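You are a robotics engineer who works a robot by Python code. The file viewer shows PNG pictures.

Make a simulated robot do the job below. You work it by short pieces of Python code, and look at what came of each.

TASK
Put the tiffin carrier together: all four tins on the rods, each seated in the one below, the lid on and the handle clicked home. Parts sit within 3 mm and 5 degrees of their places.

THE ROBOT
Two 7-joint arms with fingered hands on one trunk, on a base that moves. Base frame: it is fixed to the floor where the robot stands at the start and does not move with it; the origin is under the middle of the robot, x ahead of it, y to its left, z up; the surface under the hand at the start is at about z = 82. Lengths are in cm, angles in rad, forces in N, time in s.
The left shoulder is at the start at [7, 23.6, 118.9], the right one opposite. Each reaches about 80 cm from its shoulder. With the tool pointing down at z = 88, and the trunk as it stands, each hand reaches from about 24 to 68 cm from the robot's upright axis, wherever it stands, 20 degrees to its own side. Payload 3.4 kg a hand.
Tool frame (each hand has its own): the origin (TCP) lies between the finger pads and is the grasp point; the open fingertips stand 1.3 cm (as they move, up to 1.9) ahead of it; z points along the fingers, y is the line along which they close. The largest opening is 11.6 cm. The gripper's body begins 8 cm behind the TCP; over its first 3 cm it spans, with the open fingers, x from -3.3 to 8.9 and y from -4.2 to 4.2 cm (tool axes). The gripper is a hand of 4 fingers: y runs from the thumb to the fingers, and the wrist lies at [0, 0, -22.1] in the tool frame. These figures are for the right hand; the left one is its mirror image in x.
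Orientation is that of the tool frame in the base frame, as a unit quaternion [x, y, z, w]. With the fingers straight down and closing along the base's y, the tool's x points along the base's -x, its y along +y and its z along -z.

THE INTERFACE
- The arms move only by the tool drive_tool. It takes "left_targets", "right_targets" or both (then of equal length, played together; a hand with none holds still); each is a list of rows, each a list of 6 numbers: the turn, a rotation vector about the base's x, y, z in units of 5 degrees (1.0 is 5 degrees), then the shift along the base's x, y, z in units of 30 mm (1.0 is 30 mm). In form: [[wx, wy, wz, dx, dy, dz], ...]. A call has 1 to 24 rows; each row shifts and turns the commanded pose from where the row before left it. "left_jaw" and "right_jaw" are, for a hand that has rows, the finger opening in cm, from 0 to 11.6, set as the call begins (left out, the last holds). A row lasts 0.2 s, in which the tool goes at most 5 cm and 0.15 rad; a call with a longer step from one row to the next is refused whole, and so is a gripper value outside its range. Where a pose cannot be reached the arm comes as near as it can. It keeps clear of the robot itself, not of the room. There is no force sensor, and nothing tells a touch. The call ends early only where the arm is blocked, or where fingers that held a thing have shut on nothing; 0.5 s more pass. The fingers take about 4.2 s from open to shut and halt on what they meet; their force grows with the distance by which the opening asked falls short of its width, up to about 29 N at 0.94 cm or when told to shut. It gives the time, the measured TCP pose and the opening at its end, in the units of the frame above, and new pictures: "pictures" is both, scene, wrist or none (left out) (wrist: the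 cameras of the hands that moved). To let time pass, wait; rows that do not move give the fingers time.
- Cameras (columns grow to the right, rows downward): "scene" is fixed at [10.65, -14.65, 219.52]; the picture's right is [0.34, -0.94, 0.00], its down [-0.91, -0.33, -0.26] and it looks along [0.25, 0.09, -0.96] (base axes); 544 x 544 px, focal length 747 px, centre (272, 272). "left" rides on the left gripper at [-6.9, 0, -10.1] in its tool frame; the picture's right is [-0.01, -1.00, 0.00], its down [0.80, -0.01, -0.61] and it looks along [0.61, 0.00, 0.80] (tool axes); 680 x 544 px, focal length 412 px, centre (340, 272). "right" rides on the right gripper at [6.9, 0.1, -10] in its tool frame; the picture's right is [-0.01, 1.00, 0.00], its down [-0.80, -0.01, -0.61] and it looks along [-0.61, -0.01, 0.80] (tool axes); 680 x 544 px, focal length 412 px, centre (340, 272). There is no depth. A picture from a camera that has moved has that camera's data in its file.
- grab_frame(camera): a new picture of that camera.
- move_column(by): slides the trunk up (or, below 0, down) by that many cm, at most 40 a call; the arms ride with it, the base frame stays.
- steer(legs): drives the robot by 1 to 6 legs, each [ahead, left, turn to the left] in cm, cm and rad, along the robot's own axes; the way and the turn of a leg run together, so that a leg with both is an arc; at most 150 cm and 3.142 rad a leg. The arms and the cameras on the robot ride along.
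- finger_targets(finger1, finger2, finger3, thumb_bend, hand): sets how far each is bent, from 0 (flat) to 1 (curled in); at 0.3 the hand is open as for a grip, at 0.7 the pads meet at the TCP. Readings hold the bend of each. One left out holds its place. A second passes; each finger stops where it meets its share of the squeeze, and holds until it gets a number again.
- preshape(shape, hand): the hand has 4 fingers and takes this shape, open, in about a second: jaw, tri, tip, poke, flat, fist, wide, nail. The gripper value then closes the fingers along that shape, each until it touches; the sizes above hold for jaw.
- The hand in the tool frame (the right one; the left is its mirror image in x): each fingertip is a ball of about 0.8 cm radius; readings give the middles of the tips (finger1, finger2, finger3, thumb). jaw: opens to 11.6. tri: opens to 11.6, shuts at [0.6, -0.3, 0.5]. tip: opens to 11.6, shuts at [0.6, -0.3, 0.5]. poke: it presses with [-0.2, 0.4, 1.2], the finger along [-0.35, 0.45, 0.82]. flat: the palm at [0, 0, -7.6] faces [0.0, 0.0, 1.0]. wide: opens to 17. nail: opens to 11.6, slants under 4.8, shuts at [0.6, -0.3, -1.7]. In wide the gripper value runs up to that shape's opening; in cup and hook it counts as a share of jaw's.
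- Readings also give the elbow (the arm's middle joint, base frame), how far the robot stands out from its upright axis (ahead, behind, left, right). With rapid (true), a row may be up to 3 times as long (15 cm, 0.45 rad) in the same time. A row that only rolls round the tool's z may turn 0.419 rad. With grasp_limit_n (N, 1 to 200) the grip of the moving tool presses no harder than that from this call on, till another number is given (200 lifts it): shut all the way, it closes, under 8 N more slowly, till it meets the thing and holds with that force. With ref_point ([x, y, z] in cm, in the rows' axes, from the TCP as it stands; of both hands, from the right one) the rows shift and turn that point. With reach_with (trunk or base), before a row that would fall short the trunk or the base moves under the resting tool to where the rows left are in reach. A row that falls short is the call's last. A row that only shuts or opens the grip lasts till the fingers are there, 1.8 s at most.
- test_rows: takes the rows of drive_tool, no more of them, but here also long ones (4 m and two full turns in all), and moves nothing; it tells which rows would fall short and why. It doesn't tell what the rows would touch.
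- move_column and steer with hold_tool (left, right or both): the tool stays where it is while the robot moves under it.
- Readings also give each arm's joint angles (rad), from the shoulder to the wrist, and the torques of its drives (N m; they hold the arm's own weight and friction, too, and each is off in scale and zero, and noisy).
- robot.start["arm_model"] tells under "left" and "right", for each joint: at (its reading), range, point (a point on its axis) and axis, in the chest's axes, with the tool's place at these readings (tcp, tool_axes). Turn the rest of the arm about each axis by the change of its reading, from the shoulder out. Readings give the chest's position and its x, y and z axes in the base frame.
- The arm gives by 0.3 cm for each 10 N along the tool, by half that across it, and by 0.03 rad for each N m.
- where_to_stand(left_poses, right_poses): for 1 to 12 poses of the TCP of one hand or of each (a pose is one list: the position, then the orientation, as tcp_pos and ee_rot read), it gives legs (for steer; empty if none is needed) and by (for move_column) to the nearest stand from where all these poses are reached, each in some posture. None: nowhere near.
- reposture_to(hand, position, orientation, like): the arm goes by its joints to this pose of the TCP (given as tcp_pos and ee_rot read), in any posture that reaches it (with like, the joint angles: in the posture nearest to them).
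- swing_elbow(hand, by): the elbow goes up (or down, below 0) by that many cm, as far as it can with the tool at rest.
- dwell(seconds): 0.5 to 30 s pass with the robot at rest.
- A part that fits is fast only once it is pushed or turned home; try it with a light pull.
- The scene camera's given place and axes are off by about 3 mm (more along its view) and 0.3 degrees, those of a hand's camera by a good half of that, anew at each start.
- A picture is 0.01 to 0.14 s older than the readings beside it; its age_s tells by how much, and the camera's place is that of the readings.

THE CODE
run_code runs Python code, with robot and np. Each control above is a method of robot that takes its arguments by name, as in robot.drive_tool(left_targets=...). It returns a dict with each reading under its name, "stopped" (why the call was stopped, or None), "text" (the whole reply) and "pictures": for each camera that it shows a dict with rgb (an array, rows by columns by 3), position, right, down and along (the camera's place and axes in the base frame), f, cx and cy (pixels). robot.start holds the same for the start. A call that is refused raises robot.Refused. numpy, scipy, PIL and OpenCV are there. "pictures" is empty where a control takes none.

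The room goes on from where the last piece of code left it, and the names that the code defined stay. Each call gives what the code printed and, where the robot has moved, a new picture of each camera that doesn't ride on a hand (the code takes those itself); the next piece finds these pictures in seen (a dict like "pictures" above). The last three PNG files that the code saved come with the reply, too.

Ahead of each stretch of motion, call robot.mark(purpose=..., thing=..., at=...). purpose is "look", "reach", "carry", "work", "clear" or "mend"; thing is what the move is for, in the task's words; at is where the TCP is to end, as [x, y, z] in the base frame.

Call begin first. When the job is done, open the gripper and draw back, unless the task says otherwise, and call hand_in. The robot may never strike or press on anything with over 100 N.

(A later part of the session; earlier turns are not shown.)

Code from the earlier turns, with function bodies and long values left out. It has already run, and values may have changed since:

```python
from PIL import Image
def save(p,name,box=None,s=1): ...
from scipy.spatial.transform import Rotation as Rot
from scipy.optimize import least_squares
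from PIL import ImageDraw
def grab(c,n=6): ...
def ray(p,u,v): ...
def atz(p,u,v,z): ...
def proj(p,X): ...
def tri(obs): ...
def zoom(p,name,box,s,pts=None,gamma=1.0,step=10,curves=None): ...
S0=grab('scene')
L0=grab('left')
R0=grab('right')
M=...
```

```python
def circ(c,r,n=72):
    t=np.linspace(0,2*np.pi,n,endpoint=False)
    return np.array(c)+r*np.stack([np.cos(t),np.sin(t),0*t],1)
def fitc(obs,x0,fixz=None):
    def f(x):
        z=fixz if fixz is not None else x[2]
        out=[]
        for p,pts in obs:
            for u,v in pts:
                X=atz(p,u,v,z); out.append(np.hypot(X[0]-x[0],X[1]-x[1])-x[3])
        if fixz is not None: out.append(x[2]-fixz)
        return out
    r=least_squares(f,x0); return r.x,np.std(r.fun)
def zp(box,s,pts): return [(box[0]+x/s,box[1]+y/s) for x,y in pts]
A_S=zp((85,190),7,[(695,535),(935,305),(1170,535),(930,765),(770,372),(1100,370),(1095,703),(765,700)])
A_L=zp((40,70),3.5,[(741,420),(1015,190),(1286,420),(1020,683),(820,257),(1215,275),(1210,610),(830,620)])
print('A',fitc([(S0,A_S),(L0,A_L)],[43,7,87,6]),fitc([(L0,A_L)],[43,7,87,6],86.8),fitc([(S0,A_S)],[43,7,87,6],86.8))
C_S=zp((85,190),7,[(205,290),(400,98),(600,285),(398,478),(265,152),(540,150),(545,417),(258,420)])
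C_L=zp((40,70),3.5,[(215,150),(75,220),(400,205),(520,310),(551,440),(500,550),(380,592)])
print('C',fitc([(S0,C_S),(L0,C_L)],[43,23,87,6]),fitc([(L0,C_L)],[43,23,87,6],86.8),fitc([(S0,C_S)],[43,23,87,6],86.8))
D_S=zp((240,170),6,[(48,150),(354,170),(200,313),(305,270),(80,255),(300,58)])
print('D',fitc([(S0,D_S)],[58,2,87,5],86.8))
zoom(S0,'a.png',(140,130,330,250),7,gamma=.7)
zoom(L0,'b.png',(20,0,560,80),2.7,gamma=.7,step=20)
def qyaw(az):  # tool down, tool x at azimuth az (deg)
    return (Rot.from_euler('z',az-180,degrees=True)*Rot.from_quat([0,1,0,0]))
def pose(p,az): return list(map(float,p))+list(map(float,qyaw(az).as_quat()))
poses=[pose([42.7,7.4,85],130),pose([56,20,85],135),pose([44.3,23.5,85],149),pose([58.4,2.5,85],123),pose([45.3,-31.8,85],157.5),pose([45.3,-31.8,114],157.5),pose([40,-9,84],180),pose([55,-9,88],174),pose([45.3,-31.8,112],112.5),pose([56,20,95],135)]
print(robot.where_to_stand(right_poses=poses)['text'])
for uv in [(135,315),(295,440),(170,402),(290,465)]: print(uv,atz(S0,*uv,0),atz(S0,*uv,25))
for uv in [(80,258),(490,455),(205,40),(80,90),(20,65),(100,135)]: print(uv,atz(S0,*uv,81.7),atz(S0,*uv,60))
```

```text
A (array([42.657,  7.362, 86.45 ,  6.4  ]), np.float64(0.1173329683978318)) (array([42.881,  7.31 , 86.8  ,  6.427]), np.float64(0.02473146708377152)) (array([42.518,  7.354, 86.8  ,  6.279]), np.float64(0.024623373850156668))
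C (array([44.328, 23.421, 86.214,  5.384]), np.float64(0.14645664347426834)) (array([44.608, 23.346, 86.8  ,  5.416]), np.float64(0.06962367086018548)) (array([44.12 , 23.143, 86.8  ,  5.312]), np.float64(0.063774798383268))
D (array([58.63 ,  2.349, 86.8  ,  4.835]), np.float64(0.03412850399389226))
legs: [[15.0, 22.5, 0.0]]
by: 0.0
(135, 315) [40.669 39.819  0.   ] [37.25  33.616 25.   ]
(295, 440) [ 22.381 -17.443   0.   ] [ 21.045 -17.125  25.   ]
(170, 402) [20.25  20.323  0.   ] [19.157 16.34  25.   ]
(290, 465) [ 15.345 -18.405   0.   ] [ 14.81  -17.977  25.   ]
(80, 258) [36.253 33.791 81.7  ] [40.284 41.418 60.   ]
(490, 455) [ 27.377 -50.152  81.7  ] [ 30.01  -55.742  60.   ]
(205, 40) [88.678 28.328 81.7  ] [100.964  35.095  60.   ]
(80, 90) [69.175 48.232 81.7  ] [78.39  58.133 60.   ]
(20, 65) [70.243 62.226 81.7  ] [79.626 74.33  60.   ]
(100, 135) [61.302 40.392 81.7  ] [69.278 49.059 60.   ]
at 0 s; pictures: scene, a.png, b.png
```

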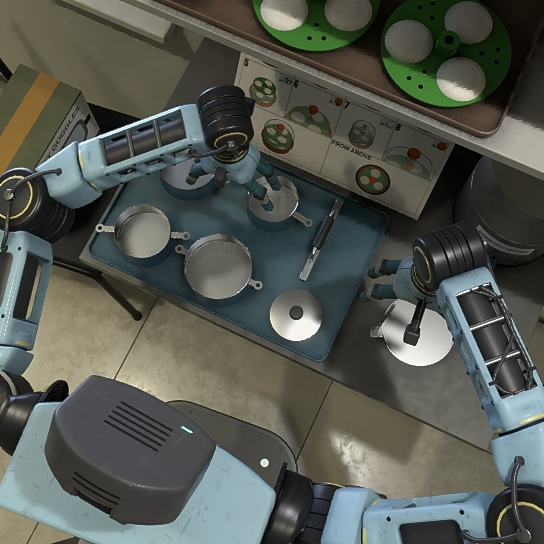

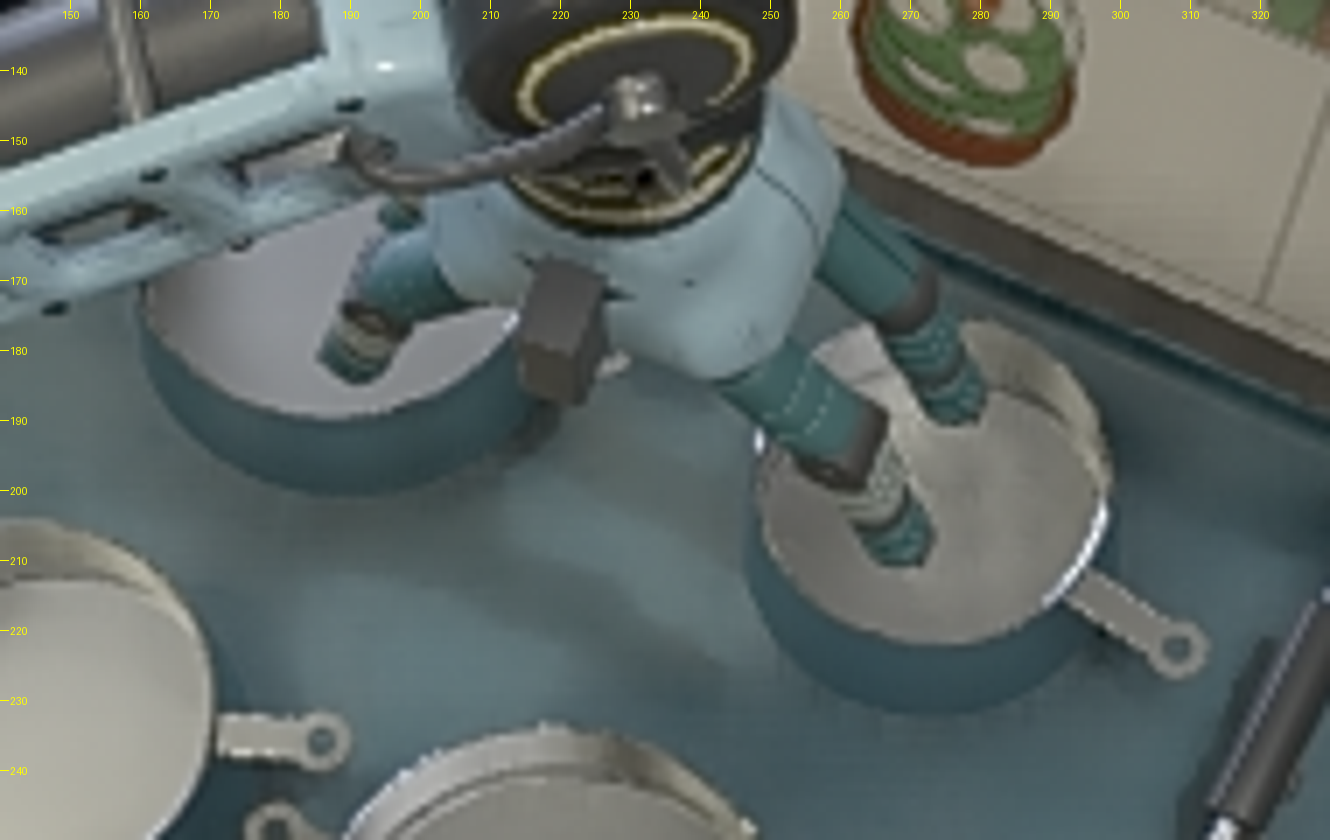

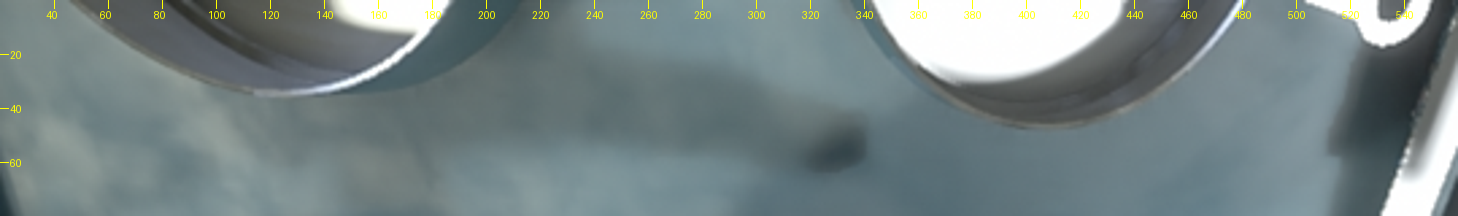

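```python
B_S=zp((140,130),7,[(142,295),(330,418),(518,315),(200,375),(450,385)])
B_L=zp((20,0),2.7,[(72,0),(285,96),(447,0),(170,66),(390,62)])
print('B',fitc([(S0,B_S),(L0,B_L)],[59,19,87,6],86.6),fitc([(S0,B_S)],[59,19,87,6],86.6))
AM=robot.start['arm_model']['right']
lo,hi=np.array(AM['range']).T
def fk(q):
    R=np.eye(3);t=np.zeros(3);pts=[]
    for i in range(7):
        a=np.array(AM['axis'][i]);p=np.array(AM['point'][i])
        pts.append(R@p+t)
        Ri=Rot.from_rotvec(a/np.linalg.norm(a)*(q[i]-AM['at'][i])).as_matrix()
        t=t+R@(p-Ri@p);R=R@Ri
    return R@np.array(AM['tcp'])+t,R@np.array(AM['tool_axes']).T,np.array(pts)
def ik(p,az,base,q0,zc=118.93):
    Rb=Rot.from_euler('z',base[2],degrees=True).as_matrix();tb=np.array([base[0]+.4,base[1],zc])
    pl=Rb.T@(np.array(p)-tb);Rl=Rb.T@qyaw(az).as_matrix()
    def f(q):
        a,b,_=fk(q)
        return np.r_[a-pl,20*Rot.from_matrix(b@Rl.T).as_rotvec(),0.15*(q-q0)]
    r=least_squares(f,np.clip(q0,lo+.06,hi-.06),bounds=(lo+.05,hi-.05),max_nfev=40)
    return r.x,np.linalg.norm(r.fun[:6]),Rb@fk(r.x)[2][3]+tb
T=[('A',[42.7,7.4,85],130),('B',[59.8,19.3,85],135),('C',[44.3,23.5,85],149),('D',[58.6,2.4,85],123),('base',[45.3,-31.8,85],157.5),('top',[45.3,-31.8,112],157.5),('lid',[40,-9,84],160),('hnd',[55,-9,88],174),('hnd2',[45.3,-31.8,112],112.5)]
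for base in [(8,18,0),(2,12,25),(-1,12,30),(-2,8,45),(-2,4,55)]:
  for q0 in [np.array(AM['at']),np.array([2.0,0.6,-1.6,1.6,2.0,-1.6,-0.5])]:
    print(base,q0[:2])
    for n,p,az in T:
        q,e,el=ik(p,az,base,q0); print('   ',n,np.round(q,2),round(e,2),np.round(el))
```

```text
B (array([60.576, 20.403, 86.6  ,  5.913]), np.float64(0.21132806908296395)) (array([59.994, 20.235, 86.6  ,  5.673]), np.float64(0.012200715618075602))
(8, 18, 0) [-0.363  2.282]
    A [-1.1   2.52  0.71  2.26  1.51 -0.8   0.79] 3.25 [ 37. -20. 128.]
    B [-1.1   2.52  0.8   1.98  1.7  -0.6   0.42] 14.94 [ 37. -20. 128.]
    C [-1.1   2.52  0.85  2.28  1.53 -0.63  0.53] 13.93 [ 37. -20. 128.]
    D [-1.1   2.52  0.65  1.82  1.83 -0.74  0.35] 5.26 [ 37. -20. 127.]
    base [-0.77  1.49  0.45  1.73  1.46 -1.26 -1.04] 0.0 [ 16. -33. 117.]
    top [ 0.21  2.1  -0.18  1.68  2.09 -1.57 -1.18] 0.0 [ 15. -29. 133.]
    lid [-0.95  2.02  0.38  2.33  1.32 -0.95 -0.1 ] 0.0 [ 27. -30. 124.]
    hnd [-1.02  2.41  0.53  1.77  1.93 -0.9  -0.77] 0.0 [ 35. -23. 128.]
    hnd2 [ 0.16  2.24 -0.25  1.68  2.23 -1.46 -0.46] 0.0 [ 15. -27. 136.]
(8, 18, 0) [2.  0.6]
    A [ 1.51  0.7  -1.92  2.14  1.32 -1.27  0.79] 0.0 [ 38. -21. 117.]
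    B [ 1.52  0.04 -1.92  1.07  1.7  -1.24  0.24] 0.0 [ 42.  -4. 117.]
    C [ 1.55  0.08 -1.92  1.68  1.51 -1.23  0.58] 0.0 [ 43.  -5. 118.]
    D [ 1.58  0.59 -1.95  1.52  1.6  -1.2   0.35] 0.0 [ 39. -18. 118.]
    base [ 1.61  1.6  -1.98  1.73  1.51 -1.21 -1.04] 0.0 [ 17. -33. 118.]
    top [ 0.3   1.8  -0.02  1.68  1.83 -1.83 -1.07] 0.02 [ 16. -32. 126.]
    lid [ 1.57  1.36 -2.06  2.33  1.21 -1.22 -0.19] 0.0 [ 23. -32. 118.]
    hnd [ 1.66  0.99 -1.96  1.77  1.56 -1.26 -0.7 ] 0.0 [ 32. -27. 120.]
    hnd2 [ 0.3   1.82 -0.03  1.68  1.85 -1.81 -0.29] 0.02 [ 16. -32. 126.]
(2, 12, 25) [-0.363  2.282]
    A [-1.07  2.3   0.57  2.24  1.47 -0.9   1.01] 0.01 [ 43. -16. 126.]
    B [-1.1   2.52  0.63  1.7   1.91 -0.71  0.43] 6.75 [ 44. -11. 127.]
    C [-1.1   2.52  0.74  2.07  1.65 -0.73  0.68] 6.99 [ 44. -10. 128.]
    D [-0.98  2.51  0.27  1.68  2.17 -0.71  0.29] 0.0 [ 43. -12. 129.]
    base [-0.04  2.2  -1.12  1.88  2.39 -0.48 -1.35] 0.01 [ 30. -27. 133.]
    top [ 0.69  2.51 -0.91  1.82  2.24 -1.45 -1.24] 0.0 [ 15. -28. 136.]
    lid [-0.25  2.09 -0.54  2.44  1.28 -0.68  0.14] 0.01 [ 34. -26. 130.]
    hnd [-0.55  1.84  0.12  1.93  1.65 -1.08 -0.61] 0.0 [ 35. -28. 124.]
    hnd2 [ 0.68  2.52 -0.91  1.82  2.24 -1.44 -0.45] 0.0 [ 15. -28. 136.]
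(2, 12, 25) [2.  0.6]
    A [ 1.53  1.1  -1.96  2.24  1.29 -1.25  0.93] 0.0 [ 41. -21. 117.]
    B [ 1.56  0.5  -1.94  1.25  1.69 -1.21  0.37] 0.0 [ 46.  -6. 118.]
    C [ 1.56  0.48 -1.93  1.75  1.5  -1.22  0.69] 0.0 [ 46.  -5. 118.]
    D [ 1.61  1.07 -1.98  1.68  1.55 -1.19  0.47] 0.0 [ 42. -21. 118.]
    base [ 1.52  2.15 -1.92  1.88  1.48 -1.19 -1.  ] 0.0 [ 17. -34. 119.]
    top [ 1.43  2.15 -1.03  1.82  1.76 -1.96 -1.01] 0.0 [ 17. -34. 122.]
    lid [ 1.49  1.83 -2.05  2.44  1.14 -1.21 -0.1 ] 0.0 [ 26. -33. 118.]
    hnd [ 1.67  1.51 -1.95  1.92  1.48 -1.31 -0.61] 0.0 [ 34. -29. 118.]
    hnd2 [ 1.43  2.15 -1.03  1.82  1.76 -1.96 -0.22] 0.0 [ 17. -34. 122.]
(-1, 12, 30) [-0.363  2.282]
    A [-0.99  2.16  0.47  2.22  1.48 -0.91  0.92] 0.01 [ 41. -17. 126.]
    B [-1.1   2.52  0.55  1.59  2.03 -0.74  0.34] 5.05 [ 43.  -7. 127.]
    C [-1.1   2.52  0.69  1.98  1.72 -0.76  0.63] 4.62 [ 43.  -7. 128.]
    D [-0.97  2.37  0.24  1.62  2.14 -0.76  0.25] 0.0 [ 42. -12. 128.]
    base [-1.1   0.8   1.08  1.78  1.23 -1.51 -1.12] 0.0 [ 15. -31. 110.]
    top [-1.1   0.88  1.78  1.91  1.45 -1.96 -1.08] 6.03 [ 16. -32. 113.]
    lid [-0.21  2.18 -0.66  2.39  1.39 -0.54  0.07] 0.01 [ 33. -23. 132.]
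    hnd [-0.71  1.51  0.47  1.85  1.46 -1.35 -0.68] 0.0 [ 32. -28. 117.]
    hnd2 [ 0.7   2.52 -0.99  1.73  2.23 -1.46 -0.49] 0.0 [ 15. -27. 136.]
(-1, 12, 30) [2.  0.6]
    A [ 1.56  1.24 -1.98  2.22  1.3  -1.24  0.85] 0.0 [ 39. -21. 118.]
    B [ 1.55  0.61 -1.95  1.21  1.7  -1.21  0.32] 0.0 [ 44.  -5. 118.]
    C [ 1.57  0.62 -1.94  1.76  1.5  -1.21  0.65] 0.0 [ 44.  -5. 118.]
    D [ 1.61  1.17 -1.99  1.62  1.57 -1.19  0.4 ] 0.0 [ 40. -19. 118.]
    base [ 1.52  2.19 -1.92  1.78  1.51 -1.19 -1.05] 0.0 [ 17. -33. 119.]
    top [ 1.43  2.18 -1.05  1.73  1.72 -1.96 -1.06] 0.0 [ 17. -32. 122.]
    lid [ 1.49  1.94 -2.03  2.39  1.19 -1.19 -0.18] 0.0 [ 24. -32. 118.]
    hnd [ 1.66  1.6  -1.93  1.85  1.49 -1.31 -0.68] 0.0 [ 32. -28. 118.]
    hnd2 [ 1.43  2.18 -1.05  1.73  1.72 -1.96 -0.27] 0.0 [ 17. -32. 122.]
(-2, 8, 45) [-0.363  2.282]
    A [-0.75  1.61  0.28  2.33  1.26 -1.21  0.92] 0.01 [ 41. -21. 119.]
    B [-1.1   2.52  0.33  1.42  2.3  -0.8   0.24] 0.18 [ 46.   0. 127.]
    C [-1.09  2.52  0.57  1.88  1.81 -0.81  0.71] 0.01 [ 45.   1. 128.]
    D [-0.1   1.37 -0.12  1.77  1.33 -1.4   0.43] 0.01 [ 40. -21. 113.]
    base [ 0.4   2.28 -1.76  1.84  2.55 -0.47 -1.55] 0.01 [ 31. -25. 133.]
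    top [ 1.45  2.52 -1.11  1.75  1.75 -1.96 -1.1 ] 0.79 [ 18. -31. 123.]
    lid [ 0.03  2.26 -1.12  2.46  1.25 -0.4   0.22] 0.18 [ 36. -19. 134.]
    hnd [-0.14  2.27 -0.79  1.97  2.23 -0.58 -0.91] 0.0 [ 38. -17. 135.]
    hnd2 [ 1.45  2.52 -1.11  1.75  1.75 -1.96 -0.32] 0.79 [ 18. -31. 123.]
(-2, 8, 45) [2.  0.6]
    A [ 1.57  1.56 -2.03  2.33  1.25 -1.24  0.91] 0.0 [ 41. -21. 118.]
    B [ 1.59  0.96 -1.98  1.4   1.65 -1.19  0.42] 0.0 [ 47.  -6. 118.]
    C [ 1.58  0.91 -1.96  1.88  1.46 -1.21  0.74] 0.0 [ 47.  -5. 118.]
    D [ 1.62  1.53 -1.99  1.77  1.5  -1.21  0.46] 0.0 [ 42. -20. 118.]
    base [ 1.43  2.52 -1.94  1.84  1.56 -1.1  -1.09] 0.0 [ 18. -31. 121.]
    top [ 1.45  2.52 -1.11  1.75  1.75 -1.96 -1.1 ] 0.79 [ 18. -31. 123.]
    lid [ 1.4   2.27 -2.04  2.46  1.16 -1.12 -0.18] 0.18 [ 25. -31. 120.]
    hnd [ 1.59  1.97 -1.87  1.97  1.45 -1.32 -0.66] 0.0 [ 33. -28. 118.]
    hnd2 [ 1.45  2.52 -1.11  1.75  1.75 -1.96 -0.32] 0.79 [ 18. -31. 123.]
(-2, 4, 55) [-0.363  2.282]
    A [-0.27  2.02 -0.39  2.38  1.39 -0.8   1.12] 0.01 [ 45. -14. 129.]
    B [-1.01  2.36  0.22  1.49  2.24 -0.79  0.31] 0.0 [ 47.   0. 127.]
    C [-0.94  2.52  0.33  1.93  1.93 -0.68  0.73] 0.01 [ 45.   4. 130.]
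    D [-0.56  2.34 -0.5   1.84  2.48 -0.48  0.11] 0.0 [ 45.  -6. 133.]
    base [-0.85  2.19 -1.48  1.89  1.33  0.8   0.19] 0.01 [ 47.  -9. 128.]
    top [ 1.3   2.52 -1.18  1.51  1.81 -1.96 -1.14] 6.72 [ 25. -30. 126.]
    lid [ 0.14  2.28 -1.35  2.46  1.27 -0.33  0.22] 1.24 [ 39. -18. 135.]
    hnd [-0.04  2.34 -1.05  2.05  2.36 -0.48 -0.98] 0.0 [ 40. -15. 136.]
    hnd2 [ 1.3   2.52 -1.18  1.51  1.81 -1.96 -0.36] 6.72 [ 25. -30. 126.]
(-2, 4, 55) [2.  0.6]
    A [ 1.57  1.73 -2.05  2.38  1.21 -1.25  0.97] 0.0 [ 43. -21. 118.]
    B [ 1.61  1.16 -1.99  1.49  1.62 -1.19  0.49] 0.0 [ 49.  -7. 118.]
    C [ 1.59  1.07 -1.97  1.93  1.44 -1.21  0.81] 0.0 [ 49.  -5. 118.]
    D [ 1.61  1.74 -1.97  1.84  1.46 -1.22  0.51] 0.0 [ 43. -21. 118.]
    base [ 0.89  2.52 -2.05  1.89  2.04 -0.63 -1.23] 0.01 [ 27. -28. 131.]
    top [ 1.3   2.52 -1.18  1.51  1.81 -1.96 -1.14] 6.72 [ 25. -30. 126.]
    lid [ 1.35  2.42 -2.07  2.46  1.19 -1.06 -0.17] 1.24 [ 27. -31. 122.]
    hnd [ 1.55  2.18 -1.85  2.05  1.44 -1.31 -0.63] 0.0 [ 33. -29. 118.]
    hnd2 [ 1.3   2.52 -1.18  1.51  1.81 -1.96 -0.36] 6.72 [ 25. -30. 126.]
at 0 s; pictures: none, as the robot has not moved
```

```python
for uv in [(306,50),(306,101)]: print('tipshadow',atz(R0,*uv,82.1))
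for uv in [(130,214),(250,223),(380,233),(450,240)]: print('shelf shadow',atz(R0,*uv,81.7))
print('rod2 shadow',atz(R0,228,155,81.7),atz(R0,207.6,131.6,81.9))
print('left shadow',atz(L0,333,55,82),atz(R0,645,170,82))
zoom(S0,'a.png',(0,0,544,280),2.7,gamma=.7,step=20)
zoom(S0,'b.png',(0,250,544,544),2.7,gamma=.7,step=20)
zoom(R0,'c.png',(0,0,680,544),2,gamma=.6,step=20)
```

```text
tipshadow [ 41.11  -28.959  82.1  ]
tipshadow [ 45.604 -29.228  82.1  ]
shelf shadow [ 58.299 -50.912  81.7  ]
shelf shadow [ 59.673 -36.849  81.7  ]
shelf shadow [ 61.246 -21.116  81.7  ]
shelf shadow [ 62.354 -12.38   81.7  ]
rod2 shadow [ 51.193 -38.02   81.7  ] [ 48.586 -39.643  81.9  ]
left shadow [53.047  7.06  82.   ] [53.238  7.555 82.   ]
at 0 s; pictures: a.png, b.png, c.png
```

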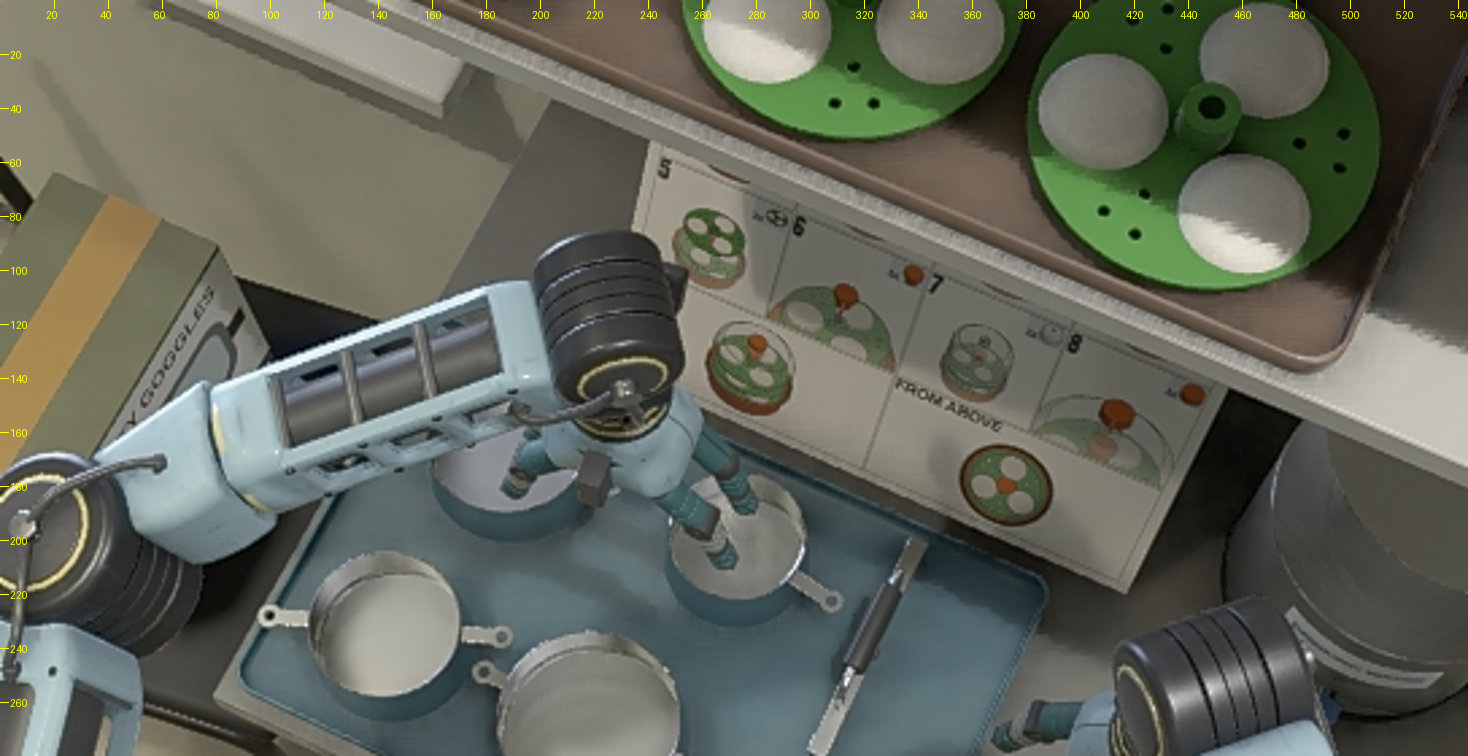

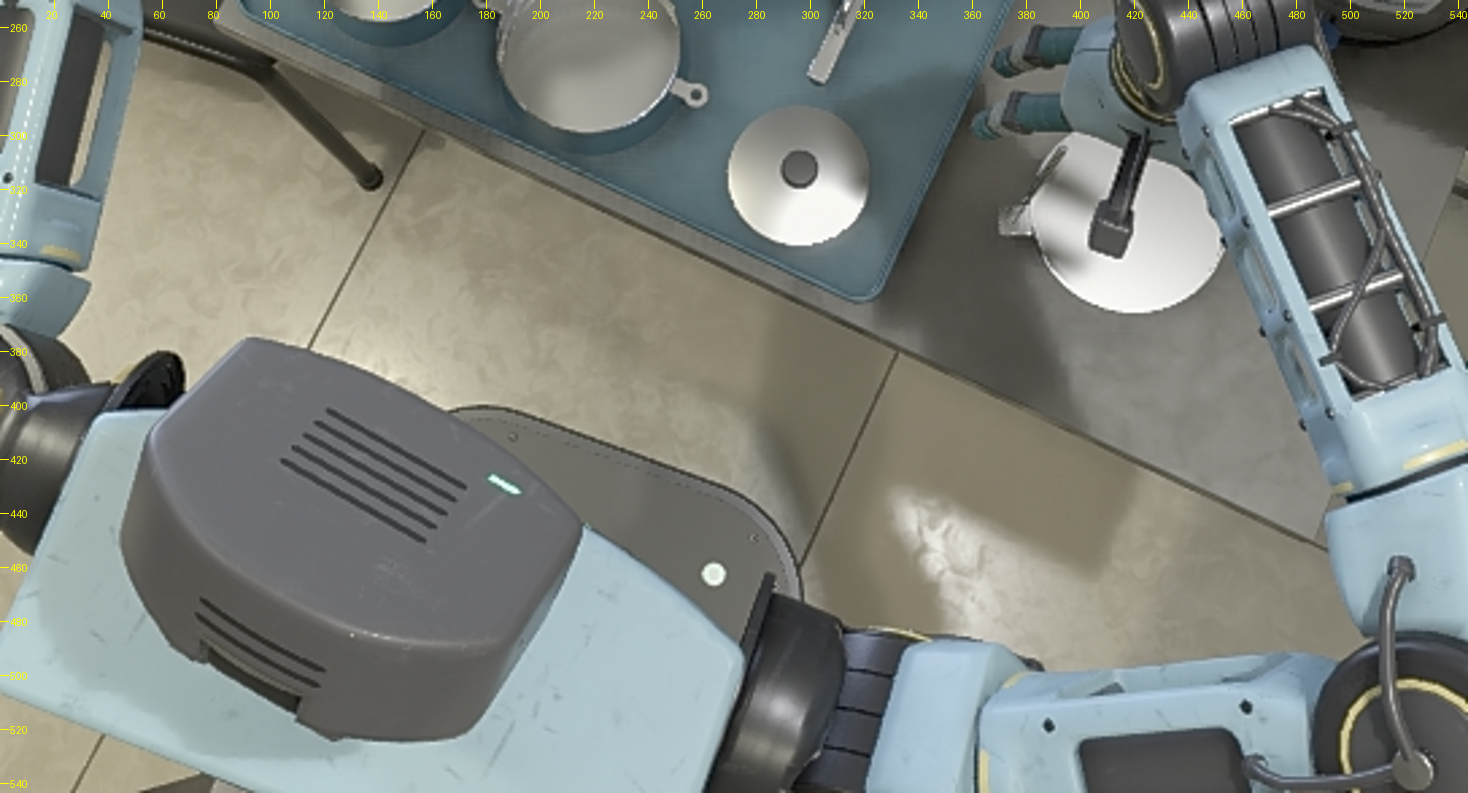

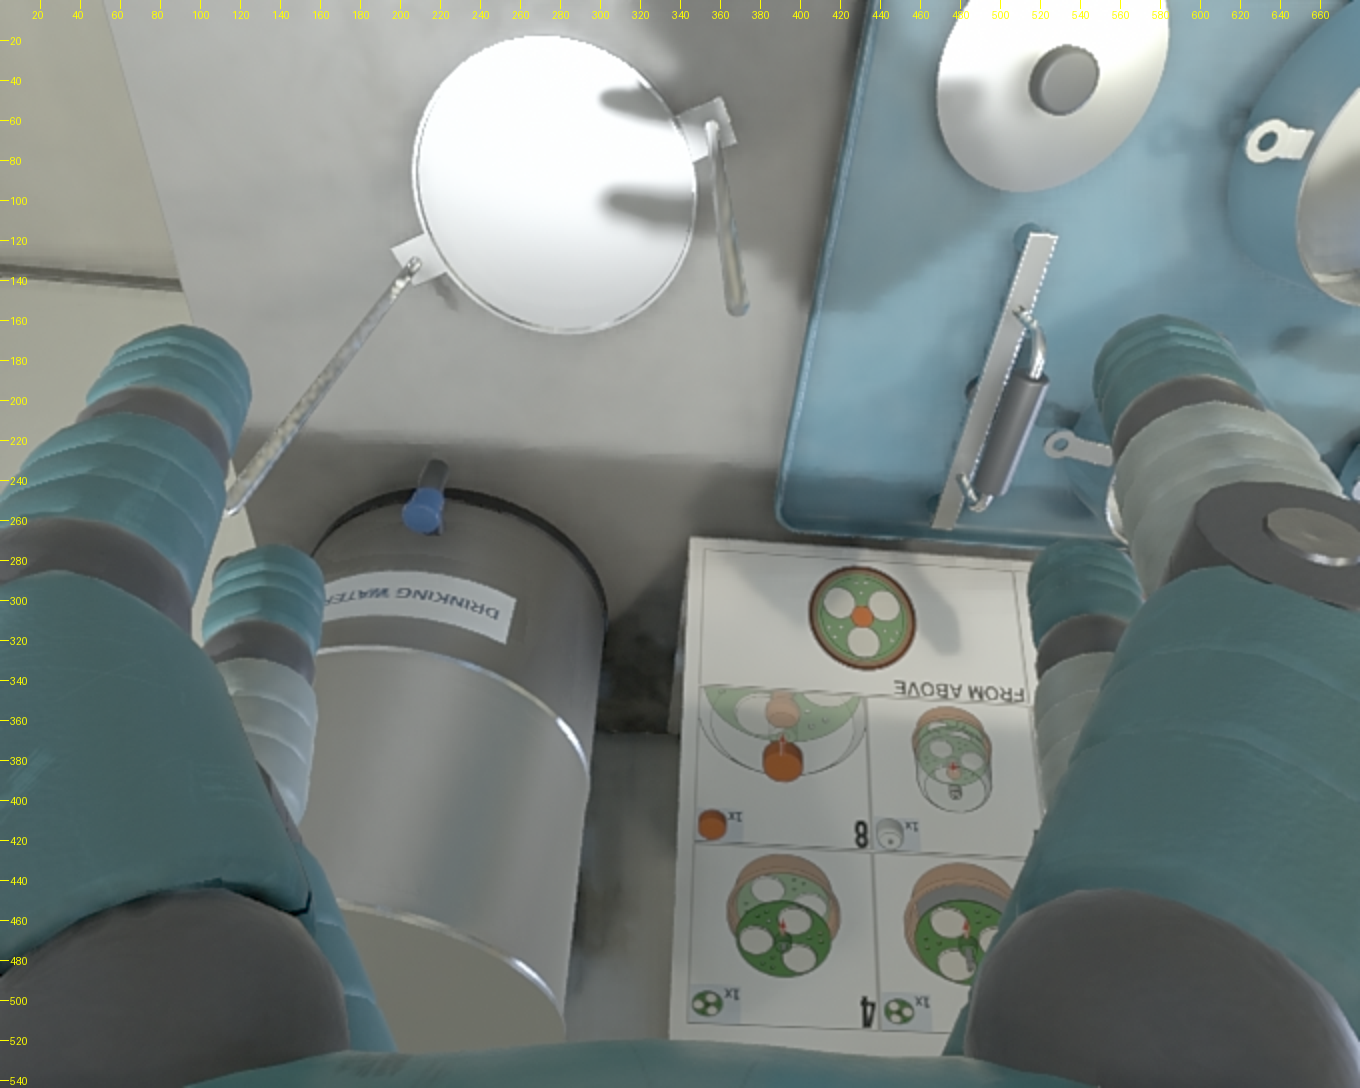

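```python
robot.mark(purpose="reach",thing="largest tin (stand where tins and rods are both in reach)",at=[48.9,-37.6,110.9])
r=robot.move_column(by=3.5); print(r['stopped'])
th=np.radians(-25); d=np.array([-1.0,-21.4])
c,s=np.cos(-th/2),np.sin(-th/2)
v=np.array([[c,-s],[s,c]])@d/(np.sin(th/2)/(th/2))
r=robot.steer(legs=[[float(v[0]),float(v[1]),float(th)]])
print(r['text'])
last=r
S1=grab('scene');L1=grab('left');R1=grab('right')
L1['tcp']=np.array(r['left_tcp_pos']);L1['q']=np.array(r['left_ee_rot'])
print({k:v for k,v in L1.items() if k!='rgb'})
zoom(L1,'a.png',(0,0,680,544),2,step=20)
zoom(S1,'b.png',(70,110,544,400),3,step=20,gamma=.8)
```

```text
None
t: 3.6
left_tcp_pos: [48.9, -37.79, 110.77]
left_ee_rot: [0.219, 0.976, 0.0, 0.0]
left_grip_width: 11.61
left_shape: jaw
left_bend: [0.3, 0.3, 0.3, 0.3]
left_fingertips: [[-1.96, 6.66, 0.44], [1.88, 6.62, 0.48], [1.89, -6.55, 0.46], [-1.98, -6.56, 0.49]]
left_joint angles: [1.606, 0.312, -1.274, 1.318, -1.618, 1.878, -0.569]
left_joint torques: [18.25, -0.06, 8.68, -0.34, 0.1, -0.09, 0.02]
left_elbow: [42.03, -9.14, 123.94]
right_tcp_pos: [25.32, -62.24, 118.3]
right_ee_rot: [0.219, 0.976, 0.0, 0.0]
right_grip_width: 11.59
right_shape: jaw
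right_bend: [0.3, 0.3, 0.3, 0.3]
right_fingertips: [[1.83, 6.61, 0.52], [-1.91, 6.63, 0.51], [-1.93, -6.65, 0.51], [1.87, -6.61, 0.39]]
right_joint angles: [-0.361, 2.285, 0.686, 1.888, 2.26, -1.545, -0.888]
right_joint torques: [7.42, 3.68, 4.43, -3.56, -0.09, -0.09, -0.01]
right_elbow: [-5.2, -67.1, 139.67]
trunk travel left (down, up): [-73.0, 21.0]
robot x, y, heading: [-1.06, -21.16, -0.443]
stands out: [61.7, 26.3, 36.7, 50.9]
chest position: [-0.78, -21.4, 122.36]
chest axes: [[0.9035, -0.4285, -0.0027], [0.4285, 0.9035, -0.0001], [0.0025, -0.001, 1.0]]
{'position': array([ 55.  , -40.62, 120.84]), 'right': array([-0.419, -0.908, -0.001]), 'down': array([-0.721,  0.332,  0.608]), 'along': array([-0.552,  0.255, -0.794]), 'f': 412.0, 'cx': 340.0, 'cy': 272.0, 'age_s': 0.039, 'tcp': array([ 48.9 , -37.79, 110.77]), 'q': array([0.219, 0.976, 0.   , 0.   ])}
at 4 s; pictures: scene, a.png, b.png
```

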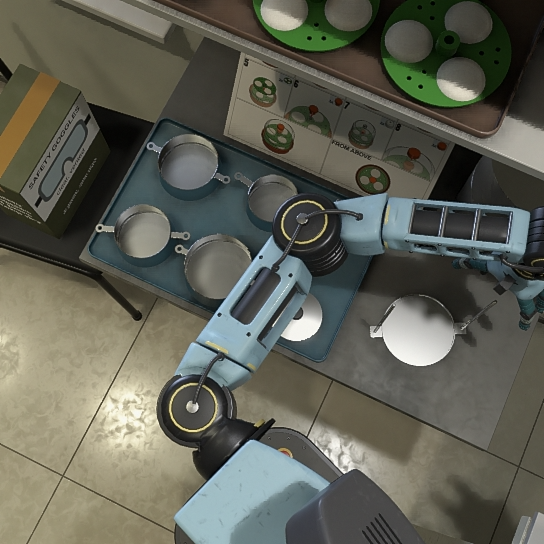

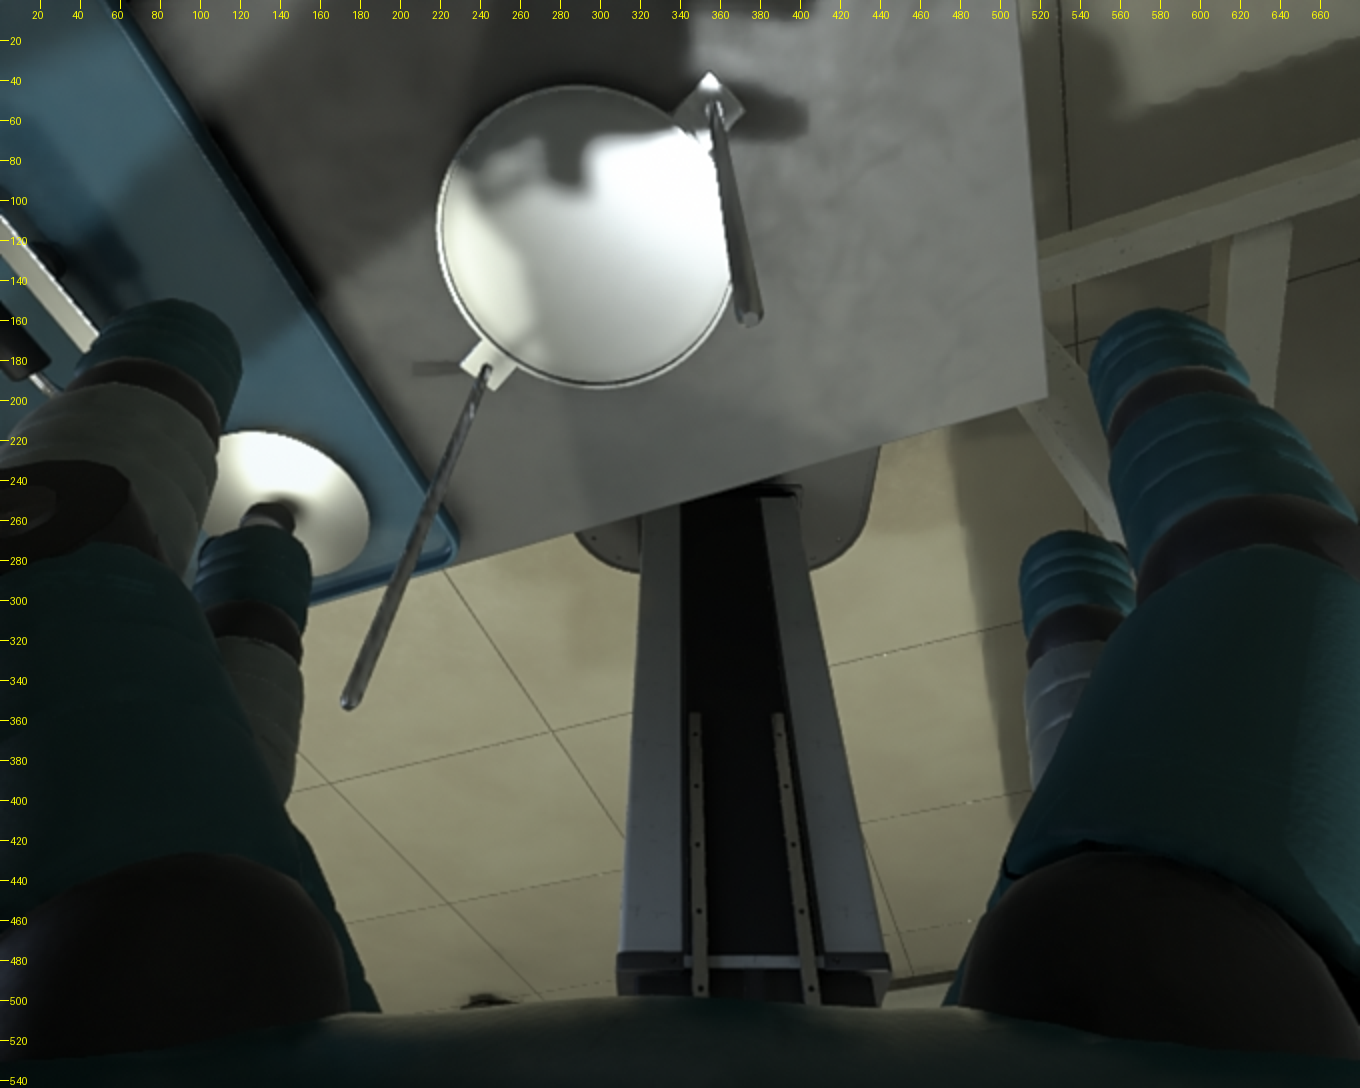

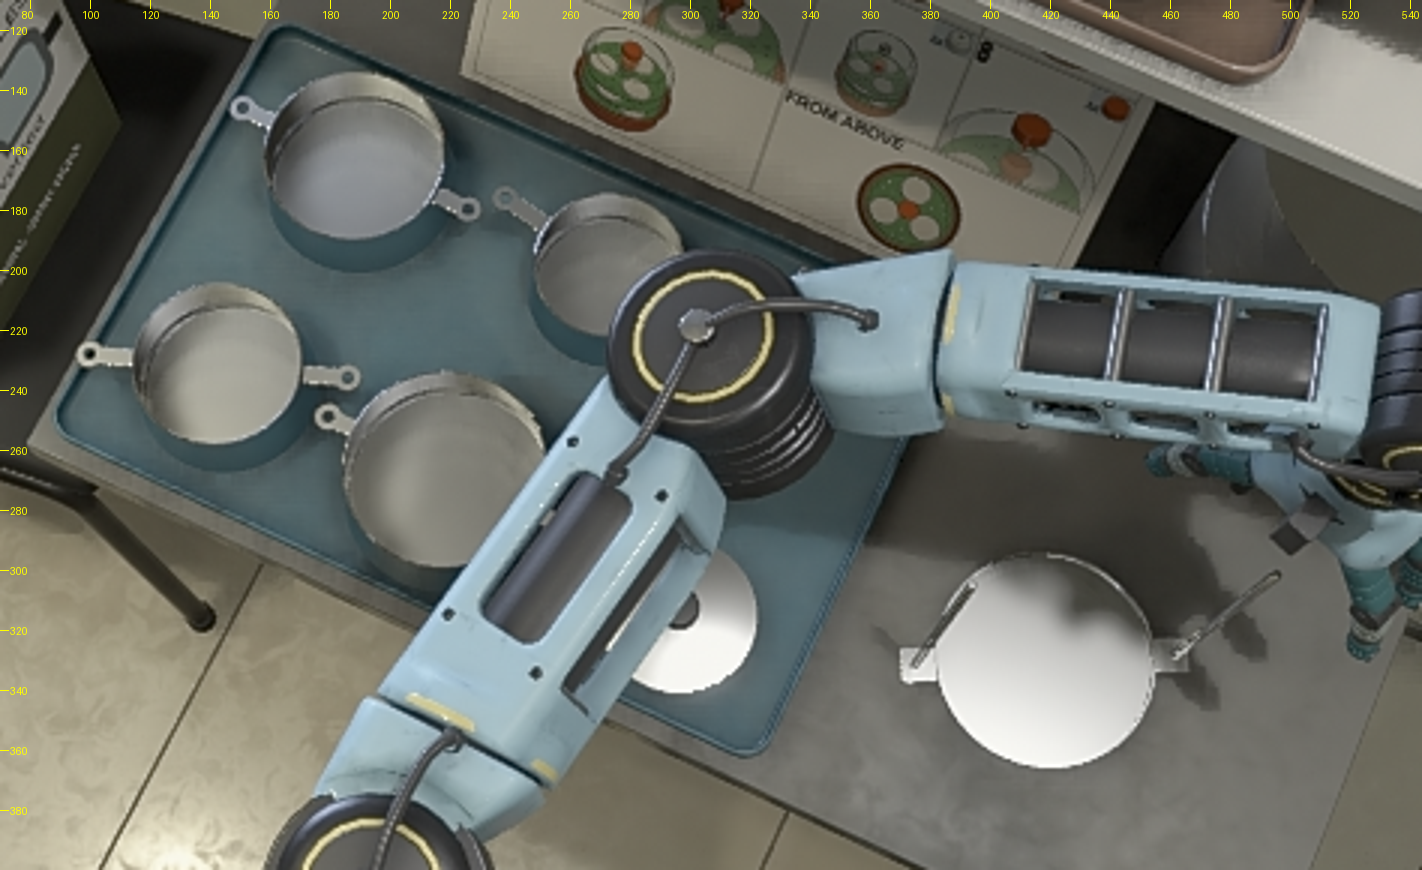

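```python
def mosaic(name,items,half=14,s=12,cols=4,gamma=.7,mark=True):
    ims=[]
    for p,u,v in items:
        b=(int(round(u))-half,int(round(v))-half,int(round(u))+half,int(round(v))+half)
        ims.append(zoom(p,None,b,s,pts=[(u,v)] if mark else None,gamma=gamma,step=5 if half<20 else 10))
    W=ims[0].width
    rows=(len(ims)+cols-1)//cols
    out=Image.new('RGB',((W+4)*cols,(W+4)*rows))
    for i,im in enumerate(ims): out.paste(im,((i%cols)*(W+4),(i//cols)*(W+4)))
    out.save(name)
mosaic('a.png',[(L1,375,158),(L1,175,351),(L1,357,55),(L1,243,185),(S1,394,305),(S1,495.5,301.5),(S1,375.3,331.7),(S1,461.5,328.5),(R0,368.7,153.3),(R0,116,254),(R0,356,63.3),(R0,207.6,131.6)])
mosaic('b.png',[(S1,179.4,248.9),(S0,257.9,285.1),(S1,99.9,227.9),(S1,185.9,235.9),(S1,150.7,146),(S1,226,179.5),(S1,238.3,176),(S0,308.2,222.5),(L0,228.9,189.4),(L0,426.6,208.9),(L0,226.3,156.3),(R0,633.8,70.6)])
```

```text
at 4 s; pictures: a.png, b.png
```

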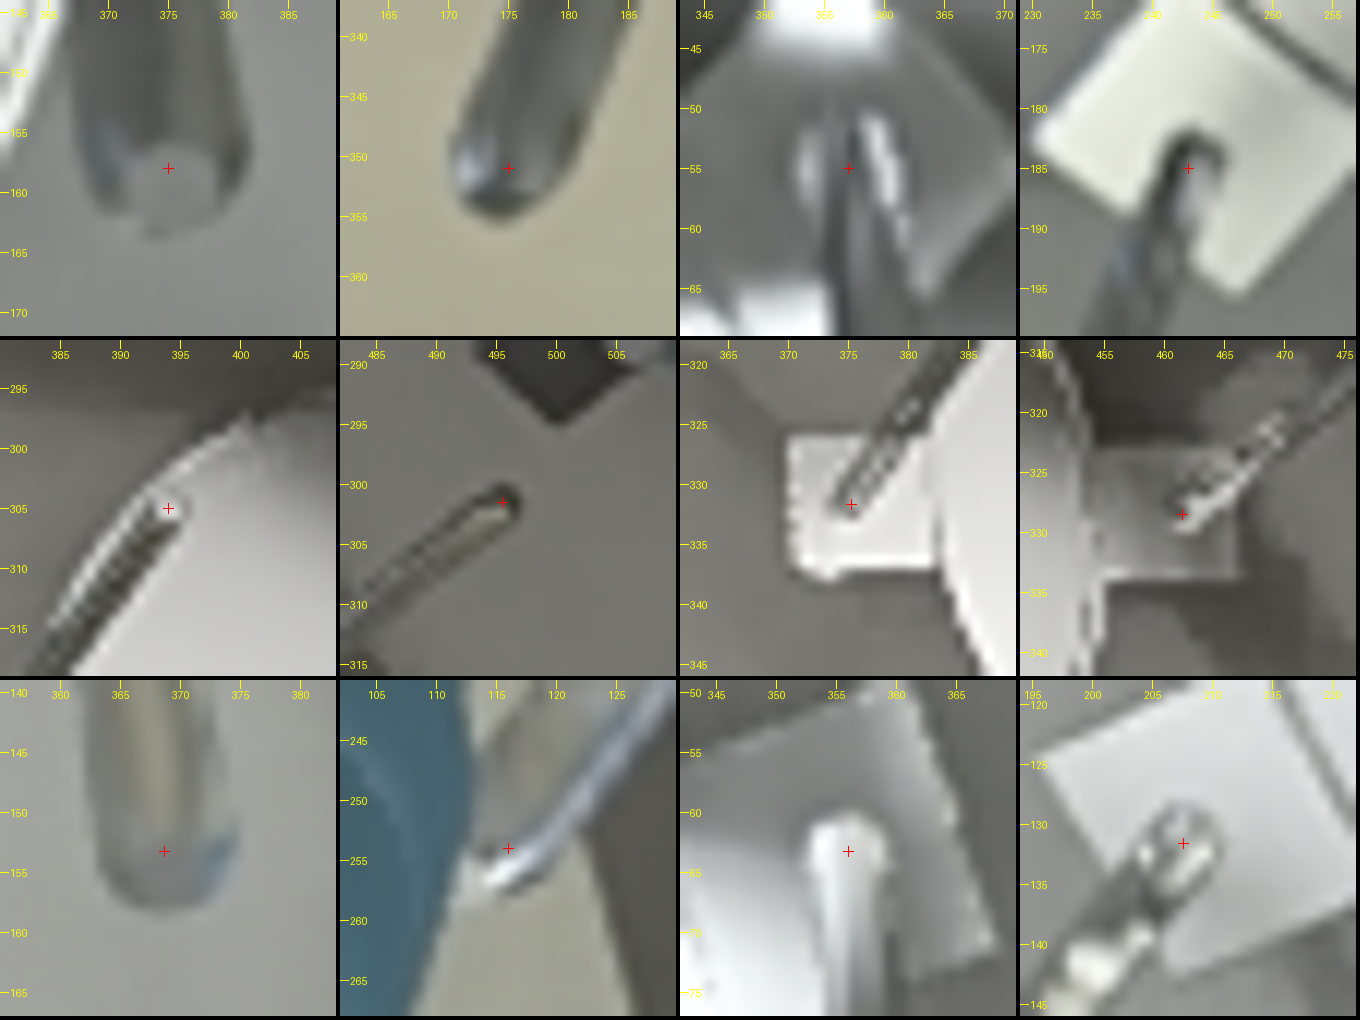

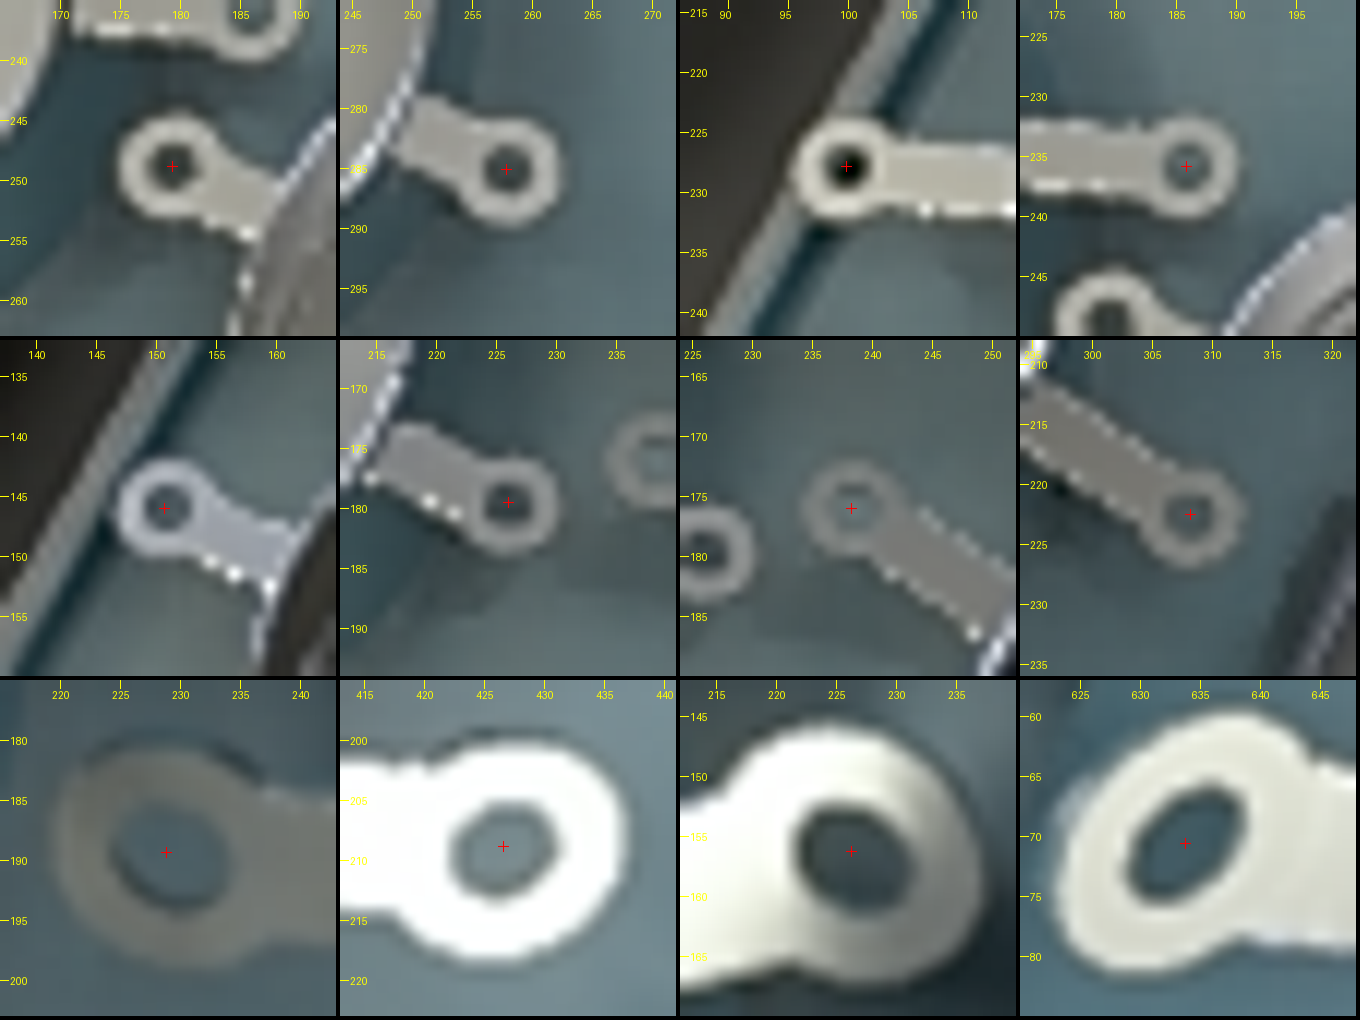

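```python
for i in range(3):
    g=robot.grab_frame(camera='left'); print(g['text'],g['taken'],g['pictures']['left']['position'],g['pictures']['left']['along'].tolist())
def camR(p): return np.stack([p['right'],p['down'],p['along']],1)
for p,t,q in [(L0,robot.start['left_tcp_pos'],robot.start['left_ee_rot']),(L1,last['left_tcp_pos'],last['left_ee_rot']),(R0,robot.start['right_tcp_pos'],robot.start['right_ee_rot']),(R1,last['right_tcp_pos'],last['right_ee_rot'])]:
    Rt=Rot.from_quat(q).as_matrix()
    print(t,q,Rt.T@(p['position']-t),np.round((Rt.T@camR(p)).T,4).tolist())
zoom(R1,'a.png',(0,0,680,544),2,step=20)
```

```text
taken  [ 55.   -40.62 120.84] [-0.5521, 0.2551, -0.7938]
taken  [ 55.   -40.62 120.84] [-0.5521, 0.2551, -0.7938]
taken  [ 55.   -40.62 120.84] [-0.5521, 0.2551, -0.7938]
[52.02, 6.49, 107.38] [0.0, 1.0, 0.0, 0.0] [-7.07  0.05 -9.95] [[-0.0084, -1.0, 0.001], [0.7936, -0.0072, -0.6084], [0.6084, -0.0044, 0.7936]]
[48.9, -37.79, 110.77] [0.219, 0.976, 0.0, 0.0] [ -6.724   0.048 -10.07 ] [[-0.0096, -1.0, 0.0008], [0.7938, -0.008, -0.6081], [0.6082, -0.0052, 0.7938]]
[41.25, -25.6, 114.81] [0.0, 1.0, 0.0, 0.0] [ 6.86 -0.17 -9.95] [[-0.01, 1.0, -0.0003], [-0.7953, -0.0081, -0.6061], [-0.6061, -0.0057, 0.7953]]
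[25.32, -62.24, 118.3] [0.219, 0.976, 0.0, 0.0] [  7.062   0.058 -10.12 ] [[-0.0097, 1.0, 0.0001], [-0.7945, -0.0076, -0.6072], [-0.6072, -0.0059, 0.7946]]
at 4 s; pictures: a.png
```

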